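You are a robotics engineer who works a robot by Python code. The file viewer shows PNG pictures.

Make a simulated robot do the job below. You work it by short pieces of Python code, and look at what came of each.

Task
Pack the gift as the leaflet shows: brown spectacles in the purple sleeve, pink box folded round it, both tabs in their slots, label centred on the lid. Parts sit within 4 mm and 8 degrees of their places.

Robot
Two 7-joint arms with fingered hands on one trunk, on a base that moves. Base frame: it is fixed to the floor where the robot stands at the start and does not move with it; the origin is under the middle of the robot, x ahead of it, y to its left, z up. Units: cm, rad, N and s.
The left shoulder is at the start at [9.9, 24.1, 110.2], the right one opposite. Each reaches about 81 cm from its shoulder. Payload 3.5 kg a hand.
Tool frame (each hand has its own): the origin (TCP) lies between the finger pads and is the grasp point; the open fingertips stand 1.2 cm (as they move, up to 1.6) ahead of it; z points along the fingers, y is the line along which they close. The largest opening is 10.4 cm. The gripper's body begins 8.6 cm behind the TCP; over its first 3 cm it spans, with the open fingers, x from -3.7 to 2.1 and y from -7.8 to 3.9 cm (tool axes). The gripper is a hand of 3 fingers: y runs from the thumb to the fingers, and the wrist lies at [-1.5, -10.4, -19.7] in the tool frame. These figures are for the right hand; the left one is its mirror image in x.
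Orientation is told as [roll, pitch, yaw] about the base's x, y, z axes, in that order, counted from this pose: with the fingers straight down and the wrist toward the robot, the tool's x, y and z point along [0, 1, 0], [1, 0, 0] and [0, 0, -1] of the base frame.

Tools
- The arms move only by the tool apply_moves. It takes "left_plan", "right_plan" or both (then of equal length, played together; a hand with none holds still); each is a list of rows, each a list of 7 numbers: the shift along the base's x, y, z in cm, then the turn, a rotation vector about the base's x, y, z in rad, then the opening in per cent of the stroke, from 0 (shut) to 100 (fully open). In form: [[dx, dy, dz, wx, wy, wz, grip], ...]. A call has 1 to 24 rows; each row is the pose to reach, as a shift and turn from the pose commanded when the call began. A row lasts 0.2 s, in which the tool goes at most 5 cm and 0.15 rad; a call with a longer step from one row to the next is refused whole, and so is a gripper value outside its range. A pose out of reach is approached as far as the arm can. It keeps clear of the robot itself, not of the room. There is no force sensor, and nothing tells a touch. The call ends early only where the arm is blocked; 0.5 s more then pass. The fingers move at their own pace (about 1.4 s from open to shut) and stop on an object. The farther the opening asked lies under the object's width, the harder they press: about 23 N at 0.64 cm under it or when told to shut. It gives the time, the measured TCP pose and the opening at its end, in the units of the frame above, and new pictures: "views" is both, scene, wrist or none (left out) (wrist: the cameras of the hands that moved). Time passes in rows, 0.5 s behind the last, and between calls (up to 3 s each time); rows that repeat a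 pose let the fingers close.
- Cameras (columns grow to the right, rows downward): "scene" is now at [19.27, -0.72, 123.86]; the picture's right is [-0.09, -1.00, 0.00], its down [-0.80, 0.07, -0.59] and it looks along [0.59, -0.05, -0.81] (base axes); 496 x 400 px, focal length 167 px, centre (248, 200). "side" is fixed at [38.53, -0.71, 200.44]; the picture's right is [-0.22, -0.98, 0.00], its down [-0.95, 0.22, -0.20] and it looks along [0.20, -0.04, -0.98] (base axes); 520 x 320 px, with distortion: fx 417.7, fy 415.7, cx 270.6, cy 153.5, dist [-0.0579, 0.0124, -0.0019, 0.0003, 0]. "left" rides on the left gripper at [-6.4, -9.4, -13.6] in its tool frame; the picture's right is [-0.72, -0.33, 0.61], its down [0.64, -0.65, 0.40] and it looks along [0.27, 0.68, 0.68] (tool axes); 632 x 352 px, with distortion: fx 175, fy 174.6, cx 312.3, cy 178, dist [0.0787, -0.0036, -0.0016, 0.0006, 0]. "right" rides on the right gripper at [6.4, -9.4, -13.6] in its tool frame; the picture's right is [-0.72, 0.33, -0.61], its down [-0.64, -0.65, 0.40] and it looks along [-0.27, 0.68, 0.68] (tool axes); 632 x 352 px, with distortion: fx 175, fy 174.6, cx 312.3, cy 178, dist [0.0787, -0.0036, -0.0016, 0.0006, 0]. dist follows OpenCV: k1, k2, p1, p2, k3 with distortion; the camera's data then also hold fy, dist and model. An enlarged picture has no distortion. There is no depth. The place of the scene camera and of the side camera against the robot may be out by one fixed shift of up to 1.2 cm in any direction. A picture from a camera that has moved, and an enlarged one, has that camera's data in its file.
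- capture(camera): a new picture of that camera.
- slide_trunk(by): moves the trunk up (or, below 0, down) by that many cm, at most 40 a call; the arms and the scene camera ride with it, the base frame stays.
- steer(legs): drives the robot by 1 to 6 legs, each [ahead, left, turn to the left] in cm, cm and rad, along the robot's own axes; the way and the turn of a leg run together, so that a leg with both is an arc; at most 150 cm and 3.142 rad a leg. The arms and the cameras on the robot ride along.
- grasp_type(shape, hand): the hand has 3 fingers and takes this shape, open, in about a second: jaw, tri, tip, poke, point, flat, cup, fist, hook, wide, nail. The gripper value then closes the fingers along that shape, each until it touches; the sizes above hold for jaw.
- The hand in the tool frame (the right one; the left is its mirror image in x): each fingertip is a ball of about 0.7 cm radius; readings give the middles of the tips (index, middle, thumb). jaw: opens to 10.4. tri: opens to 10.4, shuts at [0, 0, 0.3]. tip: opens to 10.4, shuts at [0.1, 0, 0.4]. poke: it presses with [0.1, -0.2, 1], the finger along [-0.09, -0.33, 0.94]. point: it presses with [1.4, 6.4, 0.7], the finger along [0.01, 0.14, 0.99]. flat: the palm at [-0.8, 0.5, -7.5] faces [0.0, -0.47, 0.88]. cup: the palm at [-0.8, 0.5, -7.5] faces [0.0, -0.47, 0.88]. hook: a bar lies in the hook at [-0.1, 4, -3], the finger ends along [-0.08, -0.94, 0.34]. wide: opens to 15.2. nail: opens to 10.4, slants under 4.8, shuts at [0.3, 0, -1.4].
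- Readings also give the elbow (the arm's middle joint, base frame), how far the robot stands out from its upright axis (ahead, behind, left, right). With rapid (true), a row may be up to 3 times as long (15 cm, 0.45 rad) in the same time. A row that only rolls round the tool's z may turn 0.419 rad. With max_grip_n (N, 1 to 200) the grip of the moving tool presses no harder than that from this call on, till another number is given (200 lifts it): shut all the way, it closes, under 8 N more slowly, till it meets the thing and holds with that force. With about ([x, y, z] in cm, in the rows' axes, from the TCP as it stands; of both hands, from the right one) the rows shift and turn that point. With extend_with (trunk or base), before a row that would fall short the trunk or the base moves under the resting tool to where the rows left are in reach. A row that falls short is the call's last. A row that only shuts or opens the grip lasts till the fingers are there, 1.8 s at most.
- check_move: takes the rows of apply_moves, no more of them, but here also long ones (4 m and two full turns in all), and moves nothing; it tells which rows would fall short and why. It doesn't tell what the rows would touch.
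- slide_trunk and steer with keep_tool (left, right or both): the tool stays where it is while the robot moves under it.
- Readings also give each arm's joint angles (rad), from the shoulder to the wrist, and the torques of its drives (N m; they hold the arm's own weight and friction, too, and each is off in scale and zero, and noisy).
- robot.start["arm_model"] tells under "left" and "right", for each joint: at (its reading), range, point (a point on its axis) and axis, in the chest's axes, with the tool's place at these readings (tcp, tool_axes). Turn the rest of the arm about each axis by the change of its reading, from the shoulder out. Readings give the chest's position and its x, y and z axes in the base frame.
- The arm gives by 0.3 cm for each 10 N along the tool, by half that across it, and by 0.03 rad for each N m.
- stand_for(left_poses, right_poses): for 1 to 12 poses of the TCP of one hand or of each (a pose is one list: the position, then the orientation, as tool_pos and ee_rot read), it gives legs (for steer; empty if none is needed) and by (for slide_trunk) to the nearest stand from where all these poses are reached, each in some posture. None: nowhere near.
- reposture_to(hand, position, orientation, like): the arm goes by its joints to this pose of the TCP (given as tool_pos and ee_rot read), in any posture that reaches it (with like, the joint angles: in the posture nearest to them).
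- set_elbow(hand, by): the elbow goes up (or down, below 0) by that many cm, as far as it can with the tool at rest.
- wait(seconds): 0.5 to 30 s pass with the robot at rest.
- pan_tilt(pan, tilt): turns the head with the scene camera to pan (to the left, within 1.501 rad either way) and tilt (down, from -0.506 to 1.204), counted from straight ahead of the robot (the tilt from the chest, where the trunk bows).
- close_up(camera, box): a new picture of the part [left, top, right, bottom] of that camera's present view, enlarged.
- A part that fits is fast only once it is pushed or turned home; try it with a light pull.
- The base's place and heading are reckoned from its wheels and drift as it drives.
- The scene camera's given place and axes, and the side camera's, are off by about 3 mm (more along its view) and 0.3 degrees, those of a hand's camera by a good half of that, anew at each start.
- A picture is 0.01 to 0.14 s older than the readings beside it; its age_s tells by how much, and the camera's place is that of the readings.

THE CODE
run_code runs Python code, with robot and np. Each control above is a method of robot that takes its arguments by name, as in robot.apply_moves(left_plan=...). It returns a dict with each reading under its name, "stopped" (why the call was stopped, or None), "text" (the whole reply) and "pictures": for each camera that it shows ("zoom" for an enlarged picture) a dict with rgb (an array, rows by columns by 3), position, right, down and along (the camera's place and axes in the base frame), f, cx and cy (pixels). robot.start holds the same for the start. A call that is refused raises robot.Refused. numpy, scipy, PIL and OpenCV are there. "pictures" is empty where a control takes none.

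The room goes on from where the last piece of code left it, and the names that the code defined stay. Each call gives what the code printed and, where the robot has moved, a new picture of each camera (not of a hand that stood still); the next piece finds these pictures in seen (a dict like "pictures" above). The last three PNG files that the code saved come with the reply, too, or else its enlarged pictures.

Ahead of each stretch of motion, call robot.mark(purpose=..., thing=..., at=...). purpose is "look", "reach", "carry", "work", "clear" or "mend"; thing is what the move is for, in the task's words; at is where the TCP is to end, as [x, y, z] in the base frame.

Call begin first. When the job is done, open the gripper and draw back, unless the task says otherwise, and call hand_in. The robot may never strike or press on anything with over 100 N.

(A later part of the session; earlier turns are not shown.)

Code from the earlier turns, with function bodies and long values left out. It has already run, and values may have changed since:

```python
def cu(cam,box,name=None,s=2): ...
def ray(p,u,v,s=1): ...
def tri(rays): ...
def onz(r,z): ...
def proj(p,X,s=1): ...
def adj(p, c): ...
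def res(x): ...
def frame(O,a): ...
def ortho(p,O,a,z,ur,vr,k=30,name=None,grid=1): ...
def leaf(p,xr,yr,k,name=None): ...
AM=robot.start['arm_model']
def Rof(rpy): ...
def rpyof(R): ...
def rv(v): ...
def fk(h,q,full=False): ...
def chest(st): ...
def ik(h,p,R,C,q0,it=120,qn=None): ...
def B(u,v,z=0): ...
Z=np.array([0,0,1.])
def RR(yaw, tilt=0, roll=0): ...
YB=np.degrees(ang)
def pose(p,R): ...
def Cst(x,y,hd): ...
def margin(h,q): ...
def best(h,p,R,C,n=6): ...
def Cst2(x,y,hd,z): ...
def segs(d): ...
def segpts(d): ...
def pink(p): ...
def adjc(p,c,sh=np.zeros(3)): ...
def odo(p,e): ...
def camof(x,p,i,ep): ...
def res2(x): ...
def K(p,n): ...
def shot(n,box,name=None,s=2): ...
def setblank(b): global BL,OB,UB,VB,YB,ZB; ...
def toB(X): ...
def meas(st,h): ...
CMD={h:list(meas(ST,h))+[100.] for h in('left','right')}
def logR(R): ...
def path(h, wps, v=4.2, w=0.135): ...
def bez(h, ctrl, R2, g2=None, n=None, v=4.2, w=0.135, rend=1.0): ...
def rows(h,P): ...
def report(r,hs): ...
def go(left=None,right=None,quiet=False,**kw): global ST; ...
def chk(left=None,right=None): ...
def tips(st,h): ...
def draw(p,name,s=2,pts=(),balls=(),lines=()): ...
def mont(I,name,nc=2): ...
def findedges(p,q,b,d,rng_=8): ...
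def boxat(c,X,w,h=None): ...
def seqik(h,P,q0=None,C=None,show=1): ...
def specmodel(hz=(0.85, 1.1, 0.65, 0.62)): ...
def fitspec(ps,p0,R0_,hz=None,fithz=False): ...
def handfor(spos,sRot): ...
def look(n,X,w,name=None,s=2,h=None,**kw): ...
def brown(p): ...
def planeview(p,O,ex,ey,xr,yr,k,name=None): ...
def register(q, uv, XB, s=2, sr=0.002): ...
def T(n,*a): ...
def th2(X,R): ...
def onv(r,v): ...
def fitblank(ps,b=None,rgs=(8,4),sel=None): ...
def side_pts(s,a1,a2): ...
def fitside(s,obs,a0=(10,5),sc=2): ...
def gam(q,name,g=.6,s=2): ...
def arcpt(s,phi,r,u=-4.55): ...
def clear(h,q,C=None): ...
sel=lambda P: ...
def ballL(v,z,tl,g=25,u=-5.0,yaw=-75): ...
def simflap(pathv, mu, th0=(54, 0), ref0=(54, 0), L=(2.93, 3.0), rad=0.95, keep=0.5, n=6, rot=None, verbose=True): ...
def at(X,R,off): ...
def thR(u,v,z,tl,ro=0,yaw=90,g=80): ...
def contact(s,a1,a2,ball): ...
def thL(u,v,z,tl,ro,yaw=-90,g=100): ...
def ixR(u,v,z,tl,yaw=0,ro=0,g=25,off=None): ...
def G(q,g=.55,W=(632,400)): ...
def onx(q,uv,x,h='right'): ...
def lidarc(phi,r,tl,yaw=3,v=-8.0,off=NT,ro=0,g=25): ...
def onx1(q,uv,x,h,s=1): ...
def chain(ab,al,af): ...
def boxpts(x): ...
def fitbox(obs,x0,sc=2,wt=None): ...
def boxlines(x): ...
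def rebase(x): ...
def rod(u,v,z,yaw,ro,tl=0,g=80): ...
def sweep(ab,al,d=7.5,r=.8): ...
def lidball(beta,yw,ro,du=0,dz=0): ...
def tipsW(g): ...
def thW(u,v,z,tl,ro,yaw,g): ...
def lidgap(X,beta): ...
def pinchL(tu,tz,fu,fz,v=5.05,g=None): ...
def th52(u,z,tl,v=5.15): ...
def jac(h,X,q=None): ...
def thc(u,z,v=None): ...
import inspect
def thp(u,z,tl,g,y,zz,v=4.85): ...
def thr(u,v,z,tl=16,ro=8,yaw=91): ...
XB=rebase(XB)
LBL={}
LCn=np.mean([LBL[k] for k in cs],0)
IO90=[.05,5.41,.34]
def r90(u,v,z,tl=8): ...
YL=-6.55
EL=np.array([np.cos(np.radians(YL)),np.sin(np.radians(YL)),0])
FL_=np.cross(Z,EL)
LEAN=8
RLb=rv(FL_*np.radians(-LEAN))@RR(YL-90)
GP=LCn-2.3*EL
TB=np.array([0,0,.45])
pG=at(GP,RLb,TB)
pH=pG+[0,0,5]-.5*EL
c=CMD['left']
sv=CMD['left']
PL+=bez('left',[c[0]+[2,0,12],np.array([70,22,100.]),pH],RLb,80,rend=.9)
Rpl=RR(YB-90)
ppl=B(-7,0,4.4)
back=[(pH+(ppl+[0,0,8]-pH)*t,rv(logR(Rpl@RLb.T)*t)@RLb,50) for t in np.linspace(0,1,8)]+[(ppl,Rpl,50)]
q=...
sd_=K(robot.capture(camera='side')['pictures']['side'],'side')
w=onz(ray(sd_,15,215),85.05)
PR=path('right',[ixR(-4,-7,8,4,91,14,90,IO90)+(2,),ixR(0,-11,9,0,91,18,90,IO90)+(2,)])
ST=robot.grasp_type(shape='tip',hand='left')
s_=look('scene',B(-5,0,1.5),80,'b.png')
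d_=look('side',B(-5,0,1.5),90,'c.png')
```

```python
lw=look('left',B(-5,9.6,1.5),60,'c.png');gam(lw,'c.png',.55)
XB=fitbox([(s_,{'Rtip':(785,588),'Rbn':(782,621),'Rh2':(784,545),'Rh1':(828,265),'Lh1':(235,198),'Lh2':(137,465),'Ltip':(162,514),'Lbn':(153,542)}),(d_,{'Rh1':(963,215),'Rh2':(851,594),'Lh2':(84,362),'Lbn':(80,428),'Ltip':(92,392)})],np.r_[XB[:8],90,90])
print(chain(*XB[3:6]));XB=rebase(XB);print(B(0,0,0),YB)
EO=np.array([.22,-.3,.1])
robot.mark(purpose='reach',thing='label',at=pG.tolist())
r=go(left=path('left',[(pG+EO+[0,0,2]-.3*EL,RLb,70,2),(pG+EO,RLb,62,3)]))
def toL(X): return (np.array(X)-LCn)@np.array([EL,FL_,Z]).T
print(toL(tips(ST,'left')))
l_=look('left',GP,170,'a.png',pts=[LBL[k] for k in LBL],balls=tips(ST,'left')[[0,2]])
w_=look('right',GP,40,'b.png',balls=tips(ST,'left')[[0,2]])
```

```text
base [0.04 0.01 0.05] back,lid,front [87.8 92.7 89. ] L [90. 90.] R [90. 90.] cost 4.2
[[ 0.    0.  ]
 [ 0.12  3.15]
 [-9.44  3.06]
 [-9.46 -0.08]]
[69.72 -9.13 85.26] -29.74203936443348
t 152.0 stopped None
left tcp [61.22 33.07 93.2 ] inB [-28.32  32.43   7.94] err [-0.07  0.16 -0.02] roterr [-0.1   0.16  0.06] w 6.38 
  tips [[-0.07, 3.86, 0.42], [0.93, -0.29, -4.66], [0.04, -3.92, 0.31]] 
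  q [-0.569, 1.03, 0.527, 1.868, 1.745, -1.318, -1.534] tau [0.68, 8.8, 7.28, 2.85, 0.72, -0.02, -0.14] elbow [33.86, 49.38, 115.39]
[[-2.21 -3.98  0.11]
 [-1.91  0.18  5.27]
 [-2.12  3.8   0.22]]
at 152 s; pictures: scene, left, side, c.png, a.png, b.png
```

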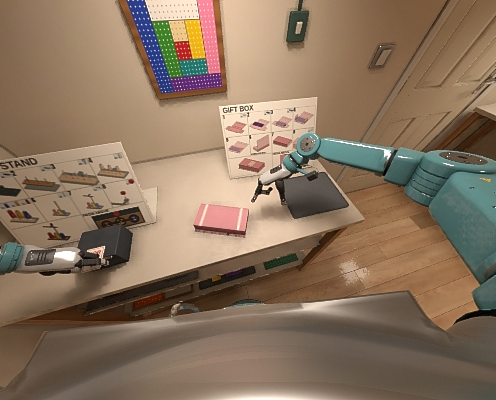

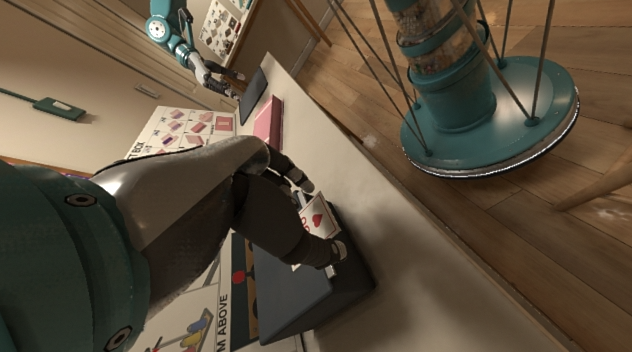

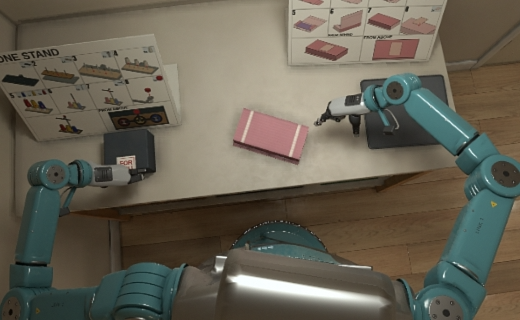

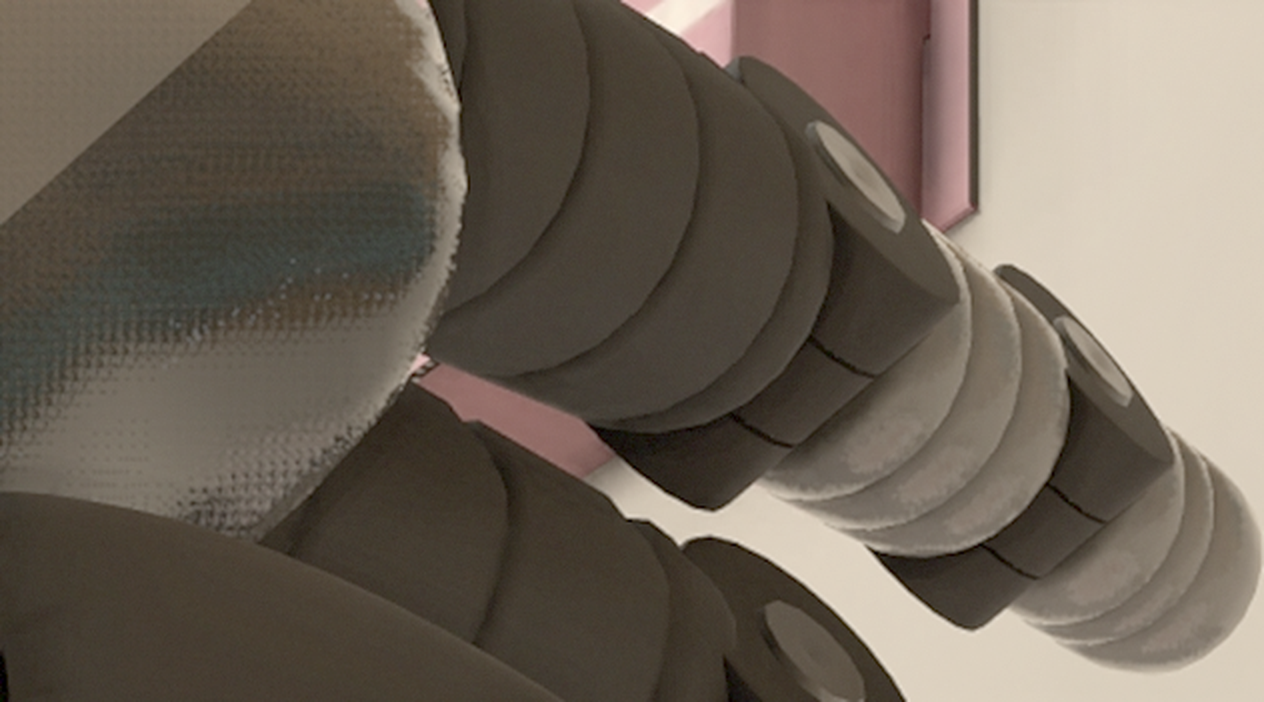

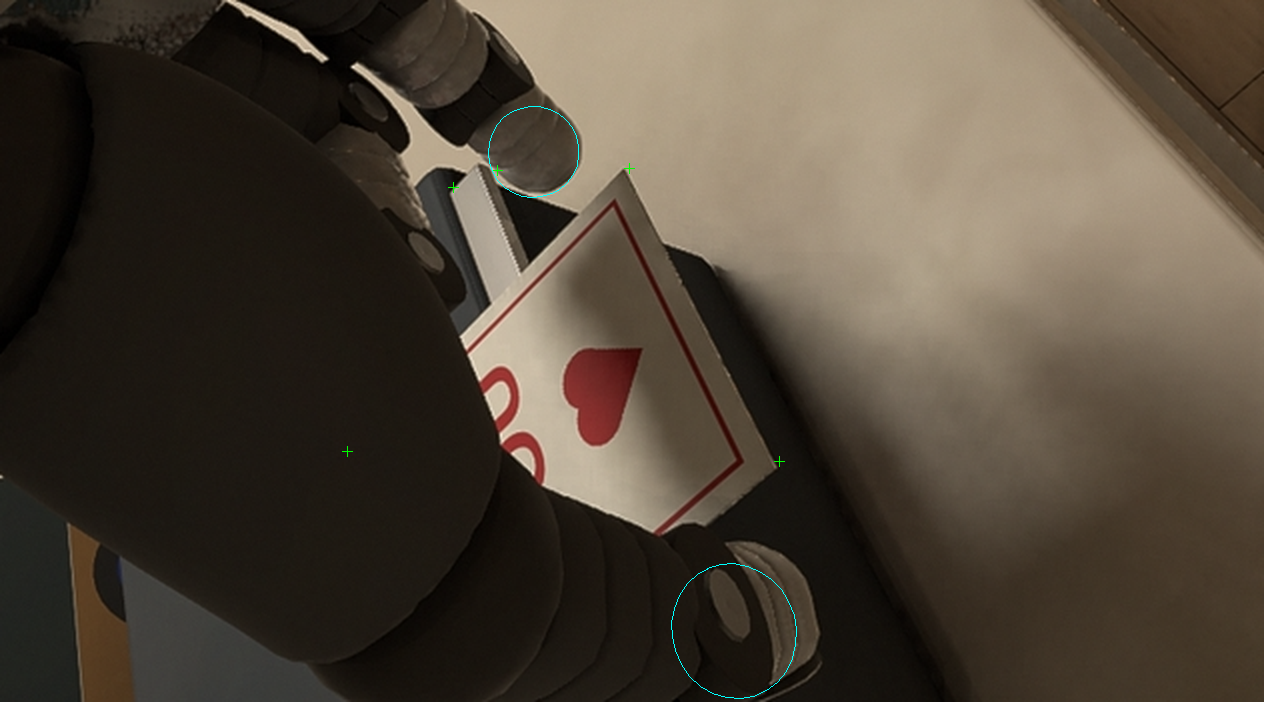

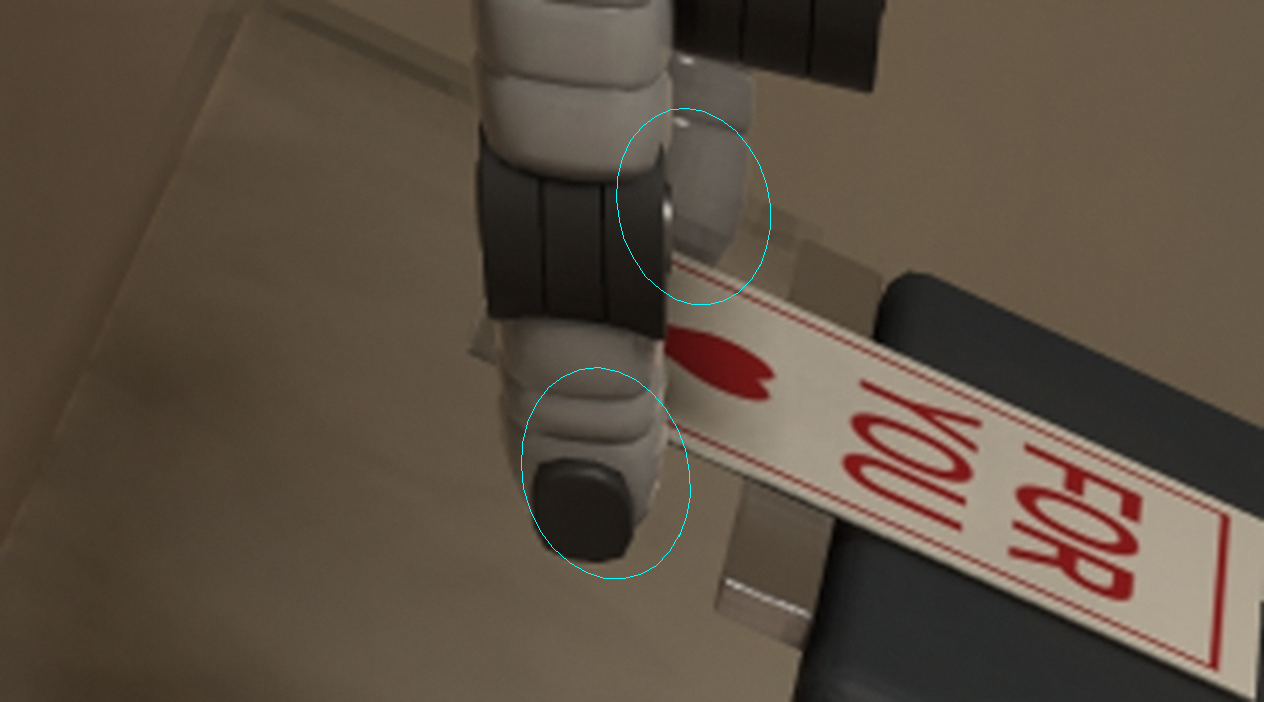

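```python
c=CMD['left'];Rg=rv(EL*np.radians(-.8))@c[1];p=c[0]+[0,0,-.27]+.06*FL_-.08*EL
print(toL(p+np.array(ST['left_fingertips'])@Rg.T))
robot.mark(purpose='reach',thing='label',at=p.tolist())
r=go(left=[(p,Rg,58),(p,Rg,54),(p,Rg,40),(p,Rg,40),(p,Rg,40)],max_grip_n=4)
print(toL(tips(ST,'left')))
l_=look('left',GP,130,'a.png',pts=[LBL[k] for k in LBL],balls=tips(ST,'left')[[0,2]])
w_=look('right',GP,40,'b.png',balls=tips(ST,'left')[[0,2]])
s2=look('scene',GP,40,'c.png',pts=[LBL[k] for k in LBL])
```

```text
[[-2.2  -4.08 -0.1 ]
 [-1.92  0.14  5.02]
 [-2.11  3.7  -0.08]]
t 154.2 stopped None
left tcp [61.07 33.   92.87] inB [-28.42  32.29   7.61] err [-0.15  0.03 -0.08] roterr [ 0.08 -0.26  0.01] w 3.94 
  tips [[0.03, 2.5, 0.31], [0.92, -0.43, -5.2], [-0.02, -2.58, 0.15]] 
  q [-0.571, 1.019, 0.531, 1.859, 1.751, -1.318, -1.555] tau [1.1, 9.29, 7.02, 2.45, 0.85, -0.02, -0.06] elbow [33.69, 49.25, 115.25]
[[-2.26 -2.71 -0.07]
 [-2.18  0.29  5.47]
 [-2.34  2.37  0.02]]
at 154 s; pictures: scene, left, side, a.png, b.png, c.png
```

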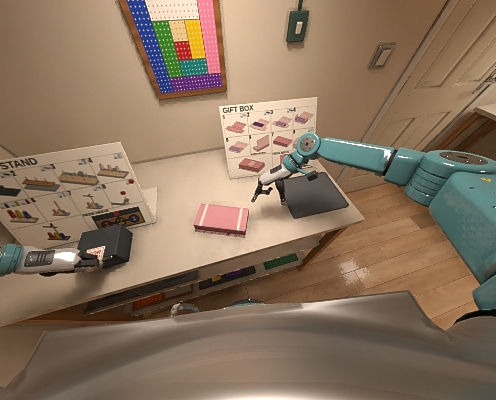

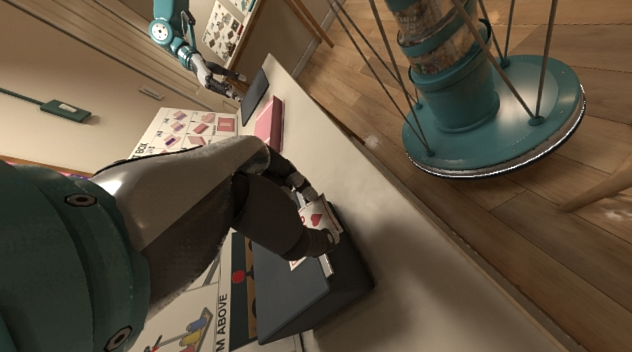

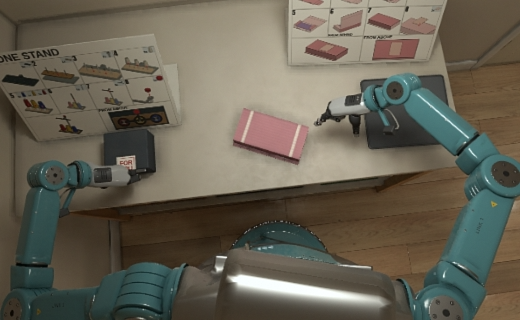

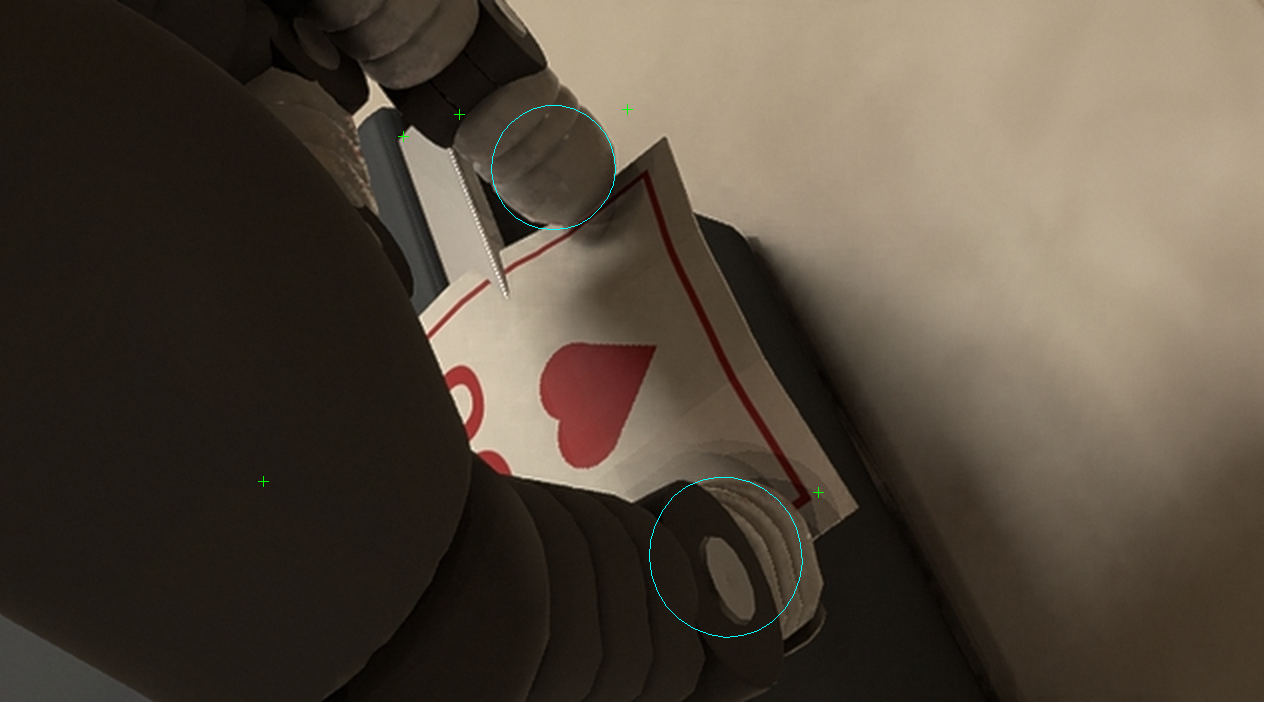

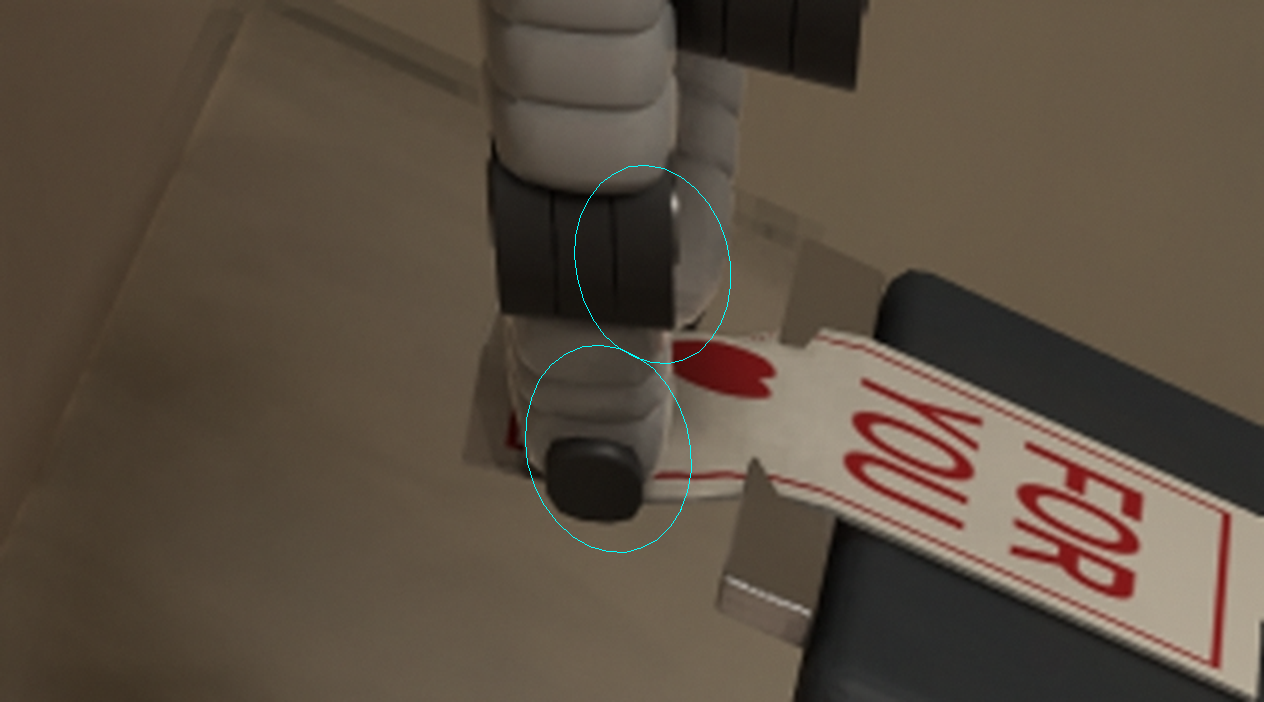

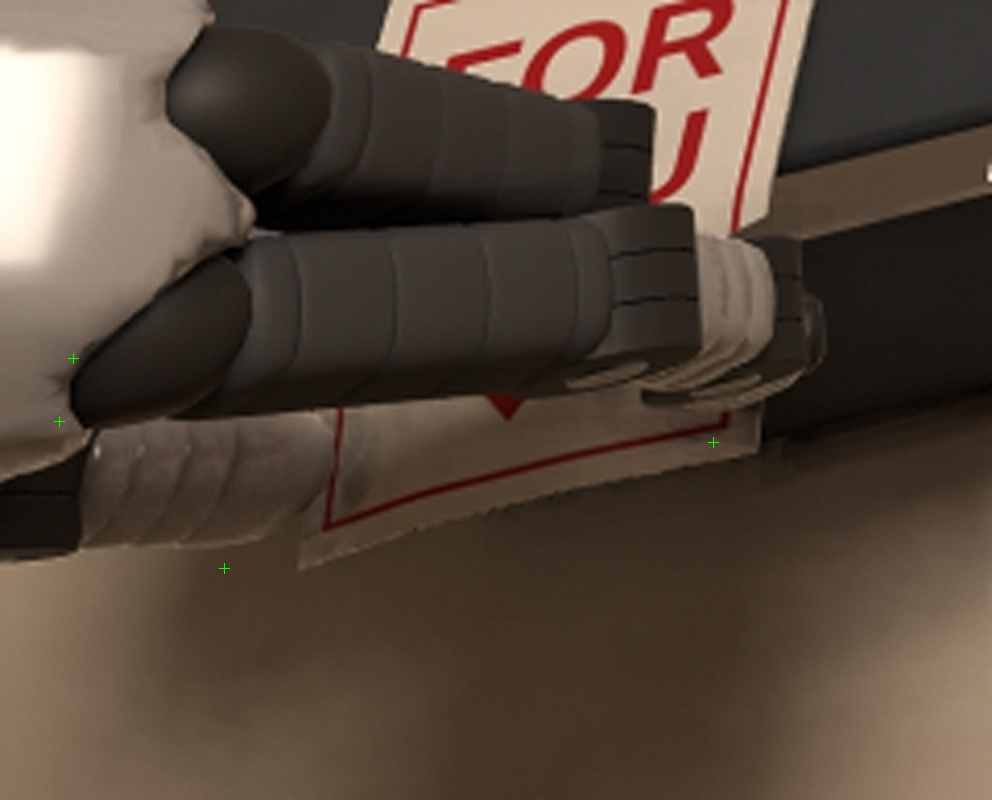

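```python
C=chest(ST);print(C[0], AM['left'].keys())
def show(h,p,R,q0):
    q,e1,e2=ik(h,p,R,C,q0,it=400);P=fk(h,q,True)[2]@C[1].T+C[0]
    print(q,'e %.2f %.3f m %.2f'%(e1,e2,margin(h,q).min()),'elb',P[3].round(0),'wr',P[5].round(0),{k:v for k,v in clear(h,q).items() if k in('disp','table')});return q
q0=[-.3,.5,0,1.8,0,-1,0]
GP2=LCn-2.7*EL
for pit in (0,15,30,45):
    print('pitch',pit)
    q=show('left',GP2,RR(YL,90-pit),q0);show('left',B(-7.3,0,5),RR(YB,90-pit),q)
print('supinated')
for pit in (0,15,30):
    q=show('left',GP2,RR(YL-180,-(90-pit)),[-.6,1,.5,1.9,1.75,-1.3,-2.5]);show('left',B(-7.3,0,5),RR(YB-180,-(90-pit)),q)
```

```text
[ 23.77  -0.62 128.44] dict_keys(['at', 'range', 'point', 'axis', 'slides', 'tcp', 'tool_axes'])
pitch 0
[-0.45  0.12  0.44  1.33  0.07  1.35  0.32] e 0.00 0.000 m 0.52 elb [ 22.  30. 101.] wr [41. 37. 82.] {'disp': (4.5, 'palm'), 'table': (4.0, 'palm')}
[-0.08 -0.22 -0.05  1.05 -0.31  1.29  0.03] e 0.01 0.000 m 0.18 elb [29. 16. 99.] wr [47.  6. 80.] {'disp': (20.1, 'wrist'), 'table': (-2.6, 'flange')}
pitch 15
[-0.64  0.13  0.43  1.63  0.08  0.96  0.33] e 0.00 0.000 m 0.51 elb [ 17.  32. 104.] wr [39. 37. 88.] {'disp': (4.6, 'palm'), 'table': (6.4, 'palm')}
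[-0.26 -0.18 -0.15  1.44 -0.28  0.81  0.05] e 0.01 0.000 m 0.23 elb [24. 18. 99.] wr [45.  7. 85.] {'disp': (19.6, 'wrist'), 'table': (-0.5, 'flange')}
pitch 30
[-0.79  0.18  0.43  1.9   0.12  0.58  0.33] e 0.00 0.000 m 0.36 elb [ 15.  34. 107.] wr [39. 37. 93.] {'disp': (4.7, 'palm'), 'table': (8.6, 'palm')}
[-0.35 -0.12 -0.24  1.74 -0.22  0.34  0.01] e 0.00 0.000 m 0.28 elb [ 22.  20. 100.] wr [45.  7. 91.] {'disp': (19.6, 'wrist'), 'table': (3.4, 'flange')}
pitch 45
[-0.9   0.27  0.45  2.11  0.22  0.18  0.31] e 0.02 0.000 m 0.25 elb [ 14.  37. 110.] wr [40. 37. 99.] {'disp': (5.0, 'palm'), 'table': (10.7, 'palm')}
[-0.36 -0.12 -0.29  1.95 -0.16 -0.12 -0.07] e 0.00 0.000 m 0.28 elb [ 22.  21. 100.] wr [46.  6. 97.] {'disp': (19.9, 'wrist'), 'table': (7.3, 'flange')}
supinated
[-0.93  0.35  0.4   2.29  0.29 -0.46 -2.85] e 0.00 0.000 m 0.15 elb [ 15.  39. 111.] wr [ 41.  34. 103.] {'disp': (4.4, 'palm'), 'table': (4.5, 'palm')}
[-0.28 -0.08 -0.45  2.02 -0.38 -0.81 -2.94] e 0.00 0.000 m 0.06 elb [24. 21. 99.] wr [ 46.   3. 101.] {'disp': (19.2, 'cam'), 'table': (1.4, 'palm')}
[-0.95  0.6   0.43  2.41  0.38 -0.84 -2.65] e 0.00 0.000 m 0.11 elb [ 19.  45. 113.] wr [ 44.  34. 108.] {'disp': (4.5, 'palm'), 'table': (6.6, 'palm')}
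[-0.01  0.11 -0.65  2.07 -0.23 -1.34 -2.72] e 0.00 0.000 m 0.28 elb [33. 23. 98.] wr [ 48.   1. 105.] {'disp': (20.2, 'fore'), 'table': (3.6, 'palm')}
[-0.94  0.9   0.48  2.42  0.63 -1.12 -2.48] e 0.00 0.000 m 0.09 elb [ 27.  49. 117.] wr [ 49.  33. 112.] {'disp': (4.6, 'palm'), 'table': (8.5, 'palm')}
[ 0.37  0.26 -0.87  2.02  0.15 -1.69 -2.43] e 0.00 0.000 m 0.32 elb [ 44.  24. 100.] wr [ 52.  -1. 109.] {'disp': (10.4, 'elbow'), 'table': (5.8, 'palm')}
at 154 s; pictures: none, as the robot has not moved
```

```python
PIT=20;RP=RR(YL,90-PIT);TC=np.array([0,0,.35])
pP=at(LCn-2.6*EL+[0,0,.2],RP,TC);pPre=pP-3.6*EL+[0,0,.5]
c=CMD['left']
PL=[(c[0],c[1],60),(c[0]+[0,0,1.6]-.6*EL,c[1],62)]
N=16;p0=PL[-1][0];ctrl=np.array([p0,p0-4*EL+[0,0,4],pPre-3*EL+[0,0,3],pPre])
for k in np.arange(1,N+1)/N:
    p=(1-k)**3*ctrl[0]+3*(1-k)**2*k*ctrl[1]+3*(1-k)*k*k*ctrl[2]+k**3*ctrl[3]
    ky=np.sin(min(1,k/.95)*np.pi/2)*.55+.45*min(1,k/.85);kp=k**1.7*.75+.25*k
    R=rv(FL_*np.radians(-LEAN*(1-min(1,2*k))-(90-PIT)*kp))@RR(YL-90*(1-ky))
    PL.append((p,R,62-32*min(1,1.5*k)))
print([round(float(np.linalg.norm(logR(b[1]@a[1].T))),3) for a,b in zip(PL[:-1],PL[1:])],np.linalg.norm(logR(PL[-1][1]@RP.T)))
q=seqik('left',PL);chk(left=PL+[(pP,RP,30)])
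```

```text
[0.0, 0.14, 0.142, 0.141, 0.14, 0.138, 0.136, 0.133, 0.13, 0.136, 0.133, 0.131, 0.129, 0.127, 0.115, 0.11, 0.114] 1.7494533662482232e-17
0 [61.22 32.97 92.95] [-0.57  1.02  0.52  1.86  1.75 -1.32 -1.55] m 0.59 e 0.00 0.000 elbow [ 33.86  49.12 115.19]
1 [60.62 33.04 94.55] [-0.61  1.01  0.6   1.91  1.76 -1.35 -1.52] m 0.54 e 0.00 0.000 elbow [ 33.2   49.3  115.51]
2 [59.89 33.13 95.23] [-0.68  0.93  0.7   1.99  1.71 -1.31 -1.39] m 0.47 e 0.00 0.000 elbow [ 30.66  48.89 114.8 ]
3 [59.2  33.21 95.77] [-0.73  0.84  0.78  2.06  1.67 -1.27 -1.29] m 0.42 e 0.00 0.000 elbow [ 27.99  48.11 113.94]
4 [58.55 33.3  96.19] [-0.77  0.74  0.84  2.13  1.63 -1.22 -1.21] m 0.38 e 0.00 0.000 elbow [ 25.29  47.01 113.1 ]
5 [57.95 33.38 96.49] [-0.8   0.64  0.88  2.2   1.58 -1.16 -1.14] m 0.31 e 0.00 0.000 elbow [ 22.62  45.54 112.28]
6 [57.4  33.46 96.68] [-0.83  0.53  0.9   2.25  1.54 -1.09 -1.08] m 0.26 e 0.00 0.000 elbow [ 20.06  43.68 111.46]
7 [56.92 33.53 96.76] [-0.84  0.42  0.92  2.3   1.5  -1.03 -1.05] m 0.21 e 0.00 0.000 elbow [ 17.69  41.43 110.65]
8 [56.51 33.6  96.75] [-0.84  0.31  0.92  2.33  1.48 -0.96 -1.04] m 0.18 e 0.00 0.000 elbow [ 15.61  38.83 109.85]
9 [56.17 33.66 96.64] [-0.84  0.2   0.91  2.35  1.47 -0.89 -1.06] m 0.17 e 0.00 0.000 elbow [ 13.89  35.96 109.1 ]
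10 [55.91 33.71 96.46] [-0.83  0.08  0.9   2.34  1.52 -0.82 -1.15] m 0.17 e 0.00 0.000 elbow [ 12.51  32.63 108.35]
11 [55.74 33.75 96.2 ] [-0.81 -0.04  0.89  2.31  1.62 -0.76 -1.27] m 0.20 e 0.01 0.000 elbow [ 11.74  29.33 107.64]
12 [55.67 33.78 95.87] [-0.77 -0.14  0.89  2.27  1.75 -0.74 -1.42] m 0.25 e 0.01 0.000 elbow [ 11.66  26.13 106.82]
13 [55.69 33.79 95.48] [-0.71 -0.23  0.91  2.2   1.89 -0.76 -1.58] m 0.17 e 0.00 0.000 elbow [ 12.28  23.11 105.86]
14 [55.82 33.79 95.05] [-0.64 -0.3   0.94  2.12  2.03 -0.81 -1.72] m 0.10 e 0.00 0.000 elbow [ 13.47  20.53 104.84]
15 [56.07 33.77 94.56] [-0.56 -0.35  0.98  2.03  2.15 -0.89 -1.85] m 0.06 e 0.00 0.000 elbow [ 15.03  18.81 103.8 ]
16 [56.44 33.73 94.04] [-0.48 -0.35  1.01  1.91  2.26 -1.01 -1.98] m 0.05 e 0.00 0.000 elbow [ 16.81  18.09 102.71]
17 [56.93 33.68 93.49] [-0.4  -0.34  1.04  1.77  2.35 -1.13 -2.1 ] m 0.06 e 0.00 0.000 elbow [ 18.77  17.96 101.62]
19 rows; every row is in reach
left fingertips at the last pose, as now bent (base frame): [[61.5, 33.3, 95.2], [55.4, 34.9, 94.4], [59.6, 33.5, 90.5]]
at 154 s; pictures: scene, side
```

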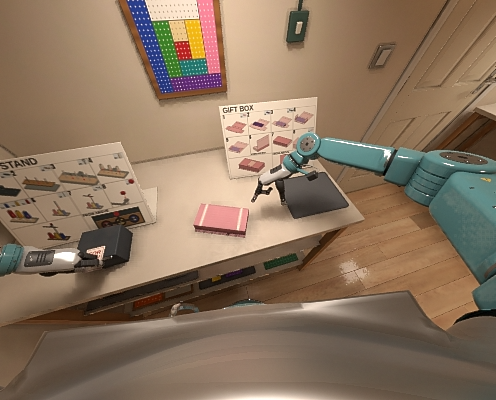

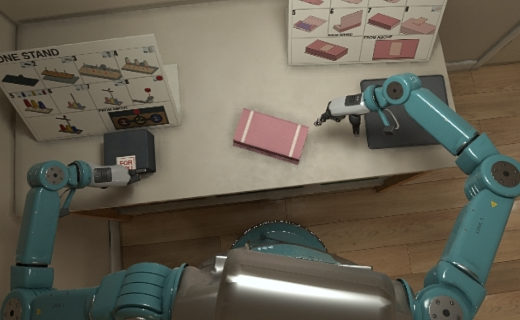

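```python
c=CMD['left'];pU=c[0]+[0,0,3.]-2.5*EL
qa,_,_=ik('left',pU,c[1],C,ST['left_joint angles'])
pPre=pP-3.6*EL+[0,0,.6]
qb=show('left',pPre,RP,[-.7,.25,.3,1.7,0.1,.8,.3])
for t in np.linspace(0,1,11):
    q=qa+(qb-qa)*t;x,Rt=fk('left',q,True)[:2];x=C[1]@x+C[0];Rt=C[1]@Rt
    print(round(t,1),toL(x),toL(x+Rt@[0,2.3,.4]),toL(x+Rt@[0,-2.3,.4]),{k:v for k,v in clear('left',q).items() if k in('disp','table')})
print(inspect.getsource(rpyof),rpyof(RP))
```

```text
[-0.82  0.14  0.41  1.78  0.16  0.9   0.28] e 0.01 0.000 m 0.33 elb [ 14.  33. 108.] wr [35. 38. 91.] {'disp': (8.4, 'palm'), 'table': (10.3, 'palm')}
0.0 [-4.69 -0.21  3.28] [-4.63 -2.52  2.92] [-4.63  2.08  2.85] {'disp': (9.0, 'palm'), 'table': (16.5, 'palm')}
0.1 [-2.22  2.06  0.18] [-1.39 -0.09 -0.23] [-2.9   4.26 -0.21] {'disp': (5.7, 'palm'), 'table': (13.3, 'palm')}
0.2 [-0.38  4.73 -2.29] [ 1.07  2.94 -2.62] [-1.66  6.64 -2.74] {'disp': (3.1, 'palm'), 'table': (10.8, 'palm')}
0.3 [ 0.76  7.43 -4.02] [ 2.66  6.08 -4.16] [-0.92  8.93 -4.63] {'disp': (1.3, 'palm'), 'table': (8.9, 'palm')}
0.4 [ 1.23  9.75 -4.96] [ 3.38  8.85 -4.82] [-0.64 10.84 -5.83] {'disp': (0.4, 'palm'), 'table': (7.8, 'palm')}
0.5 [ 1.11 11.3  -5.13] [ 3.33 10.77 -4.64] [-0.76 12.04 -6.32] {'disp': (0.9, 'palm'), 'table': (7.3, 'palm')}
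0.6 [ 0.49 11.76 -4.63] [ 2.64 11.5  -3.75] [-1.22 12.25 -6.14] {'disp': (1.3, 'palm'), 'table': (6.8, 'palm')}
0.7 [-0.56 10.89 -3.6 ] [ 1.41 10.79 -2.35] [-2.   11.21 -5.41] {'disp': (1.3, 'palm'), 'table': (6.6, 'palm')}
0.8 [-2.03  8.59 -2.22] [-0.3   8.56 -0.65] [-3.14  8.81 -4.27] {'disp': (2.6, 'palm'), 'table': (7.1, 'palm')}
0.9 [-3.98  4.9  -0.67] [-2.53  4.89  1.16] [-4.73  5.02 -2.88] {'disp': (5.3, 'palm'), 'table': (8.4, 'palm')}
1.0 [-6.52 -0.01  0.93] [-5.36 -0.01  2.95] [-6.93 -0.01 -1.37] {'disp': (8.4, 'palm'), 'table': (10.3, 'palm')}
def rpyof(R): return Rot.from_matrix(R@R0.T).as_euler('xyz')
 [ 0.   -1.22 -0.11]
at 154 s; pictures: none, as the robot has not moved
```

```python
def dispd(X):
    L=toL(X);return np.linalg.norm(np.maximum(abs(L-[5.2,0,-3.8])-[8.7,6.2,3.9],0))
def trial(s0,z0,f0,yaw,tl,s1,z1,verbose=False):
    c=CMD['left'];R=RR(YL-90+yaw,tl);p=LCn+s0*EL+f0*FL_+[0,0,z0]
    P=[(c[0],c[1],60),(c[0]+[0,0,1.6]-.6*EL,c[1],62)];sv=CMD['left'];CMD['left']=list(P[-1]);P+=path('left',[(p,R,30)],v=3);CMD['left']=sv
    qa=seqik('left',P,show=0);pe=LCn+s1*EL+[0,0,z1];qb=ik('left',pe,RP,C,[-.7,.25,.3,1.7,0.1,.8,.3],it=400)[0];o=[]
    for t in np.linspace(0,1,21):
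        q=qa+(qb-qa)*t;x,Rt=fk('left',q,True)[:2];x=C[1]@x+C[0];Rt=C[1]@Rt
        o.append((min(dispd(x+Rt@np.array(k))-1 for k in([0,2.3,.4],[0,-2.3,.4],[0,4,-4],[0,-4,-4])),*toL(x)))
    o=np.array(o);print((s0,z0,f0,yaw,tl,s1,z1),len(P),'clear %.1f'%o[:,0].min(),'smax %.1f fmax %.1f zmin %.1f'%(o[:,1].max(),o[:,2].max(),o[:,3].min()),qa,qb)
    return P,pe,qb
for a in [(-8,7,0,0,0,-8,2),(-8,7,0,30,0,-8,2),(-8,5,0,45,0,-8,2),(-8,5,0,60,0,-8,2),(-8,5,0,60,15,-8,2),(-8,4,0,75,15,-7.5,1.5),(-7,4,0,90,20,-7,1)]: trial(*a)
```

```text
(-8, 7, 0, 0, 0, -8, 2) 5 clear -1.0 smax -0.1 fmax 12.4 zmin -3.6 [-0.75  0.98  0.86  2.05  1.84 -1.56 -1.34] [-0.88  0.13  0.42  1.83  0.17  0.91  0.28]
(-8, 7, 0, 30, 0, -8, 2) 7 clear 0.7 smax -0.8 fmax 12.5 zmin -0.4 [-0.84  0.79  0.98  2.21  1.67 -1.37 -0.92] [-0.88  0.13  0.42  1.83  0.17  0.91  0.28]
(-8, 5, 0, 45, 0, -8, 2) 8 clear 0.4 smax -1.5 fmax 11.3 zmin 0.1 [-0.87  0.69  0.95  2.28  1.5  -1.23 -0.71] [-0.88  0.13  0.42  1.83  0.17  0.91  0.28]
(-8, 5, 0, 60, 0, -8, 2) 10 clear 0.4 smax -1.5 fmax 10.0 zmin 1.5 [-0.89  0.6   0.95  2.38  1.31 -1.17 -0.43] [-0.88  0.13  0.42  1.83  0.17  0.91  0.28]
(-8, 5, 0, 60, 15, -8, 2) 10 clear 1.3 smax -4.0 fmax 11.9 zmin 0.4 [-0.88  0.4   0.97  2.31  1.55 -1.02 -0.79] [-0.88  0.13  0.42  1.83  0.17  0.91  0.28]
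(-8, 4, 0, 75, 15, -7.5, 1.5) 12 clear 1.3 smax -3.8 fmax 9.7 zmin 1.3 [-0.87  0.26  0.91  2.41  1.25 -0.92 -0.52] [-0.86  0.13  0.42  1.81  0.17  0.91  0.28]
(-7, 4, 0, 90, 20, -7, 1) 14 clear 0.1 smax -3.3 fmax 7.6 zmin 1.0 [-0.77  0.04  0.85  2.49  0.95 -0.86 -0.35] [-0.84  0.14  0.41  1.78  0.17  0.91  0.28]
at 154 s; pictures: none, as the robot has not moved
```

```python
for a in [(-10,5,0,30,15,-9,2),(-10,6,0,30,20,-9,2),(-10,5,0,45,20,-9,2),(-11,5,0,20,20,-9,2),(-10,4,0,30,30,-8.5,2)]: trial(*a)
```

```text
(-10, 5, 0, 30, 15, -9, 2) 7 clear -0.2 smax -5.2 fmax 14.3 zmin -4.3 [-0.85  0.6   0.97  2.08  1.88 -1.34 -1.26] [-0.9   0.12  0.42  1.83  0.17  0.94  0.29]
(-10, 6, 0, 30, 20, -9, 2) 7 clear -0.0 smax -5.7 fmax 14.8 zmin -4.8 [-0.83  0.58  0.99  2.04  1.96 -1.37 -1.31] [-0.9   0.12  0.42  1.83  0.17  0.94  0.29]
(-10, 5, 0, 45, 20, -9, 2) 9 clear 0.4 smax -6.4 fmax 14.2 zmin -3.2 [-0.87  0.42  1.    2.15  1.85 -1.2  -1.18] [-0.9   0.12  0.42  1.83  0.17  0.94  0.29]
(-11, 5, 0, 20, 20, -9, 2) 6 clear -0.2 smax -6.3 fmax 14.8 zmin -7.0 [-0.82  0.65  0.94  1.96  2.01 -1.47 -1.45] [-0.9   0.12  0.42  1.83  0.17  0.94  0.29]
(-10, 4, 0, 30, 30, -8.5, 2) 8 clear 0.5 smax -6.7 fmax 14.8 zmin -8.8 [-0.78  0.53  0.92  1.88  2.09 -1.4  -1.51] [-0.89  0.12  0.42  1.83  0.17  0.92  0.28]
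at 154 s; pictures: none, as the robot has not moved
```

```python
def dispd(X):
    L=toL(X);return min(np.linalg.norm(np.maximum(abs(L-[6,0,-3.8])-[7.1,6.2,3.9],0)),np.linalg.norm(np.maximum(abs(L-[0,0,-.3])-[3.5,2.5,.4],0)),np.hypot(max(X[2]-85.05,0),max(0,51.6+.11*X[1]-X[0])))
for a in [(-10,5,0,30,15,-9,2),(-10,7,0,30,5,-9,2),(-11,7,0,30,10,-10,3),(-10,6,0,45,10,-9,2),(-9,5,0,60,10,-9,2),(-12,8,0,20,5,-9,3)]: trial(*a)
print(r.keys())
```

```text
(-10, 5, 0, 30, 15, -9, 2) 7 clear 0.8 smax -5.2 fmax 14.3 zmin -4.3 [-0.85  0.6   0.97  2.08  1.88 -1.34 -1.26] [-0.9   0.12  0.42  1.83  0.17  0.94  0.29]
(-10, 7, 0, 30, 5, -9, 2) 6 clear 0.6 smax -3.2 fmax 13.7 zmin -1.1 [-0.88  0.68  1.03  2.21  1.75 -1.37 -1.04] [-0.9   0.12  0.42  1.83  0.17  0.94  0.29]
(-11, 7, 0, 30, 10, -10, 3) 7 clear 1.8 smax -5.1 fmax 14.1 zmin -1.7 [-0.89  0.61  1.05  2.18  1.83 -1.38 -1.14] [-0.95  0.11  0.43  1.86  0.18  0.94  0.29]
(-10, 6, 0, 45, 10, -9, 2) 8 clear 1.7 smax -4.6 fmax 13.5 zmin -0.6 [-0.9   0.51  1.03  2.26  1.69 -1.22 -0.94] [-0.9   0.12  0.42  1.83  0.17  0.94  0.29]
(-9, 5, 0, 60, 10, -9, 2) 10 clear 1.9 smax -4.2 fmax 11.7 zmin 0.8 [-0.91  0.43  0.99  2.35  1.47 -1.07 -0.69] [-0.9   0.12  0.42  1.83  0.17  0.94  0.29]
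(-12, 8, 0, 20, 5, -9, 3) 6 clear 1.5 smax -4.2 fmax 13.9 zmin -1.3 [-0.89  0.7   1.08  2.2   1.84 -1.49 -1.17] [-0.93  0.12  0.43  1.87  0.18  0.91  0.29]
dict_keys(['stopped', 'text', 't', 'left_tool_pos', 'left_ee_rot', 'left_gripper_width', 'left_shape', 'left_fingertips', 'left_joint angles', 'left_joint torques', 'left_elbow', 'right_tool_pos', 'right_ee_rot', 'right_gripper_width', 'right_shape', 'right_fingertips', 'right_joint angles', 'right_joint torques', 'right_elbow', "left joints allow a turn about the tool's z of", 'trunk travel left (down, up)', 'robot x, y, heading', 'stands out', 'chest position', 'chest axes', 'head pan, tilt', 'pictures'])
at 154 s; pictures: none, as the robot has not moved
```

```python
def sched(way,N=None):
    # way: (s,f,z,yaw,tilt,grip) knots, smoothed
    from scipy.interpolate import PchipInterpolator as PI
    c=CMD['left'];P=[(c[0],c[1],60),(c[0]+[0,0,1.6]-.6*EL,c[1],62)];L0=toL(P[-1][0])
    W=np.array([[*L0,0,0,62,LEAN]]+[list(w)+[0] for w in way],float);d=np.r_[0,np.cumsum(np.hypot(np.diff(W[:,3]),np.diff(W[:,4])))];f=PI(d,W)
    n=N or int(np.ceil(d[-1]/7.7))
    for k in np.linspace(0,d[-1],n+1)[1:]:
        w=f(k);P.append((LCn+w[0]*EL+w[1]*FL_+[0,0,w[2]],rv(FL_*np.radians(-w[6]))@RR(YL-90+w[3],w[4]),w[5]))
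    return P
for way in ([(-5,0,2.5,45,3,45),(-6,0,1,88,15,30),(-6.3,0,.9,95,40,30),(-6.5,0,.9,90,70,30)],
            [(-5,-2,2.5,45,3,45),(-6,-4,1,88,15,30),(-6.3,-3,.9,100,40,30),(-6.5,0,.9,90,70,30)],
            [(-5,-3,2.5,45,3,45),(-7,-6,-1,88,15,30),(-7,-5,0,95,40,30),(-6.5,0,.9,90,70,30)]):
    P=sched(way);print(len(P));seqik('left',P,show=2)
```

```text
21
0 [61.22 32.97 92.95] [-0.57  1.02  0.52  1.86  1.75 -1.32 -1.55] m 0.59 e 0.00 0.000 elbow [ 33.86  49.12 115.19]
2 [60.16 33.15 94.79] [-0.65  0.98  0.65  1.95  1.73 -1.32 -1.38] m 0.50 e 0.00 0.000 elbow [ 31.95  49.17 115.24]
4 [59.34 33.34 95.08] [-0.72  0.89  0.74  2.02  1.67 -1.25 -1.12] m 0.44 e 0.00 0.000 elbow [ 29.26  48.6  114.49]
6 [58.67 33.47 95.17] [-0.78  0.79  0.8   2.11  1.56 -1.17 -0.88] m 0.38 e 0.00 0.000 elbow [ 26.23  47.61 113.71]
8 [58.2  33.53 95.03] [-0.82  0.65  0.82  2.22  1.39 -1.07 -0.62] m 0.29 e 0.00 0.000 elbow [ 22.67  45.75 112.56]
10 [57.83 33.58 94.37] [-0.82  0.47  0.8   2.33  1.12 -0.97 -0.35] m 0.18 e 0.00 0.000 elbow [ 18.84  42.14 110.51]
12 [57.54 33.61 93.75] [-0.79  0.25  0.76  2.41  0.87 -0.89 -0.22] m 0.11 e 0.00 0.000 elbow [ 15.71  36.79 108.07]
14 [57.32 33.64 93.61] [-0.82  0.07  0.71  2.4   0.85 -0.63 -0.32] m 0.11 e 0.00 0.000 elbow [ 12.6   31.98 107.92]
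16 [57.16 33.65 93.57] [-1.04  0.22  0.46  2.26  1.14  0.1  -0.59] m 0.11 e 0.01 0.000 elbow [ 10.85  36.42 113.06]
18 [57.04 33.67 93.57] [-1.07  0.46  0.22  2.05  0.95  0.7  -0.38] m 0.08 e 0.00 0.000 elbow [ 14.54  41.95 114.61]
20 [56.96 33.68 93.57] [-0.92  0.53  0.08  1.78  0.74  1.09 -0.18] m 0.23 e 0.01 0.000 elbow [ 17.66  42.41 111.82]
22
0 [61.22 32.97 92.95] [-0.57  1.02  0.52  1.86  1.75 -1.32 -1.55] m 0.59 e 0.00 0.000 elbow [ 33.86  49.12 115.19]
2 [60.14 32.82 94.79] [-0.65  0.98  0.64  1.96  1.73 -1.31 -1.37] m 0.50 e 0.00 0.000 elbow [ 32.01  49.17 115.23]
4 [59.26 32.34 95.07] [-0.71  0.9   0.71  2.05  1.65 -1.24 -1.1 ] m 0.44 e 0.00 0.000 elbow [ 29.45  48.62 114.48]
6 [58.53 31.81 95.16] [-0.77  0.8   0.76  2.15  1.53 -1.15 -0.84] m 0.36 e 0.00 0.000 elbow [ 26.56  47.68 113.69]
8 [57.98 31.2  95.08] [-0.81  0.67  0.77  2.28  1.34 -1.06 -0.57] m 0.24 e 0.00 0.000 elbow [ 23.19  45.94 112.53]
10 [57.5  30.38 94.47] [-0.81  0.49  0.72  2.4   1.05 -0.98 -0.3 ] m 0.11 e 0.00 0.000 elbow [ 19.44  42.37 110.33]
12 [57.13 29.74 93.82] [-0.78  0.25  0.65  2.49  0.75 -0.93 -0.14] m 0.03 e 0.00 0.000 elbow [ 15.92  36.45 107.66]
14 [56.92 29.75 93.63] [-0.79  0.02  0.61  2.49  0.62 -0.74 -0.18] m 0.02 e 0.28 0.005 elbow [ 12.86  30.18 106.88]
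16 [56.83 30.38 93.58] [-0.88 -0.12  0.5   2.4   0.64 -0.26 -0.32] m 0.11 e 0.01 0.001 elbow [  9.83  26.49 108.86]
18 [56.82 31.3  93.57] [-0.98  0.08  0.34  2.21  0.71  0.3  -0.33] m 0.17 e 0.00 0.000 elbow [  9.92  32.13 111.04]
20 [56.89 32.78 93.57] [-0.96  0.3   0.23  1.95  0.62  0.78 -0.16] m 0.20 e 0.01 0.000 elbow [ 13.21  37.55 111.12]
21 [56.96 33.68 93.57] [-0.9   0.39  0.2   1.78  0.56  1.   -0.04] m 0.25 e 0.01 0.000 elbow [ 15.61  39.45 110.43]
21
0 [61.22 32.97 92.95] [-0.57  1.02  0.52  1.86  1.75 -1.32 -1.55] m 0.59 e 0.00 0.000 elbow [ 33.86  49.12 115.19]
2 [60.18 32.63 94.82] [-0.65  0.98  0.64  1.96  1.72 -1.31 -1.36] m 0.51 e 0.00 0.000 elbow [ 32.07  49.17 115.24]
4 [59.31 31.79 95.1 ] [-0.71  0.9   0.7   2.06  1.64 -1.23 -1.07] m 0.44 e 0.00 0.000 elbow [ 29.53  48.62 114.46]
6 [58.47 30.91 95.17] [-0.77  0.8   0.74  2.18  1.5  -1.13 -0.78] m 0.33 e 0.00 0.000 elbow [ 26.5   47.62 113.6 ]
8 [57.57 29.92 94.82] [-0.81  0.65  0.74  2.33  1.26 -1.04 -0.49] m 0.19 e 0.00 0.000 elbow [ 22.63  45.49 112.2 ]
10 [56.53 28.69 93.21] [-0.81  0.41  0.64  2.45  0.9  -0.96 -0.23] m 0.07 e 0.00 0.000 elbow [ 17.92  40.38 109.36]
12 [55.84 27.84 91.8 ] [-0.8   0.13  0.55  2.49  0.61 -0.85 -0.16] m 0.02 e 0.03 0.001 elbow [ 13.93  33.03 107.22]
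14 [55.8  27.97 91.93] [-0.86 -0.03  0.5   2.47  0.57 -0.55 -0.23] m 0.05 e 0.00 0.000 elbow [ 10.89  28.7  108.31]
16 [55.89 28.75 92.66] [-0.99  0.03  0.36  2.31  0.69  0.04 -0.35] m 0.16 e 0.01 0.000 elbow [  9.22  30.93 111.3 ]
18 [56.25 30.56 93.15] [-1.01  0.25  0.24  2.09  0.67  0.57 -0.25] m 0.14 e 0.01 0.000 elbow [ 11.59  36.5  112.12]
20 [56.96 33.68 93.57] [-0.9   0.4   0.19  1.78  0.57  1.01 -0.05] m 0.25 e 0.01 0.000 elbow [ 15.73  39.66 110.53]
at 154 s; pictures: none, as the robot has not moved
```

```python
PT=sched([(-4.8,-1.5,2.5,45,3,45),(-5.5,-2.8,1.3,88,15,30),(-6.0,-2.2,1.,100,40,30),(-6.5,0,.9,90,70,30)])
seqik('left',PT,show=3);chk(left=PT)
robot.mark(purpose='mend',thing='label: take its free end from above and below instead',at=pP.tolist())
r=go(left=PT[:14])
print(toL(tips(ST,'left')))
s2=look('scene',LCn,50,'c.png',pts=[LBL[k] for k in LBL]);w_=look('right',LCn,50,'b.png')
```

```text
0 [61.22 32.97 92.95] [-0.57  1.02  0.52  1.86  1.75 -1.32 -1.55] m 0.59 e 0.00 0.000 elbow [ 33.86  49.12 115.19]
3 [59.75 32.72 94.94] [-0.68  0.94  0.68  1.99  1.7  -1.28 -1.24] m 0.47 e 0.00 0.000 elbow [ 30.8   48.93 114.86]
6 [58.72 32.19 95.16] [-0.77  0.8   0.76  2.14  1.54 -1.16 -0.85] m 0.37 e 0.00 0.000 elbow [ 26.69  47.73 113.72]
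9 [58.15 31.51 94.92] [-0.81  0.6   0.77  2.32  1.23 -1.02 -0.44] m 0.20 e 0.00 0.000 elbow [ 21.66  44.71 111.7 ]
12 [57.76 30.84 94.15] [-0.77  0.29  0.69  2.46  0.8  -0.93 -0.15] m 0.05 e 0.00 0.000 elbow [ 16.55  37.37 107.82]
15 [57.4  31.02 93.78] [-0.82 -0.05  0.6   2.46  0.62 -0.54 -0.23] m 0.06 e 0.00 0.000 elbow [ 11.61  28.22 107.41]
18 [57.1  31.87 93.63] [-0.98  0.1   0.35  2.2   0.73  0.3  -0.33] m 0.18 e 0.01 0.000 elbow [ 10.17  32.65 111.03]
21 [56.96 33.68 93.57] [-0.9   0.4   0.19  1.78  0.57  1.   -0.05] m 0.25 e 0.01 0.000 elbow [ 15.68  39.58 110.5 ]
22 rows; every row is in reach
left fingertips at the last pose, as now bent (base frame): [[57.9, 33.7, 95.8], [51.9, 35.3, 94.9], [56.1, 33.9, 91.0]]
t 158.1 stopped None
left tcp [57.55 30.99 94.08] inB [-30.47  28.8    8.82] err [-0.09  0.21  0.1 ] roterr [-0.11 -0.    0.09] w 3.02 
  tips [[0.07, 2.2, 0.46], [0.92, -0.39, -4.66], [-0.13, -2.31, 0.36]] 
  q [-0.777, 0.178, 0.665, 2.478, 0.707, -0.866, -0.127] tau [-3.51, 3.66, 4.34, 5.9, 0.43, 0.66, -0.16] elbow [14.85, 34.4, 107.06]
[[-3.36 -2.61  1.53]
 [-7.15 -1.62  5.81]
 [-7.75 -2.66  0.47]]
at 158 s; pictures: scene, left, side, c.png, b.png
```

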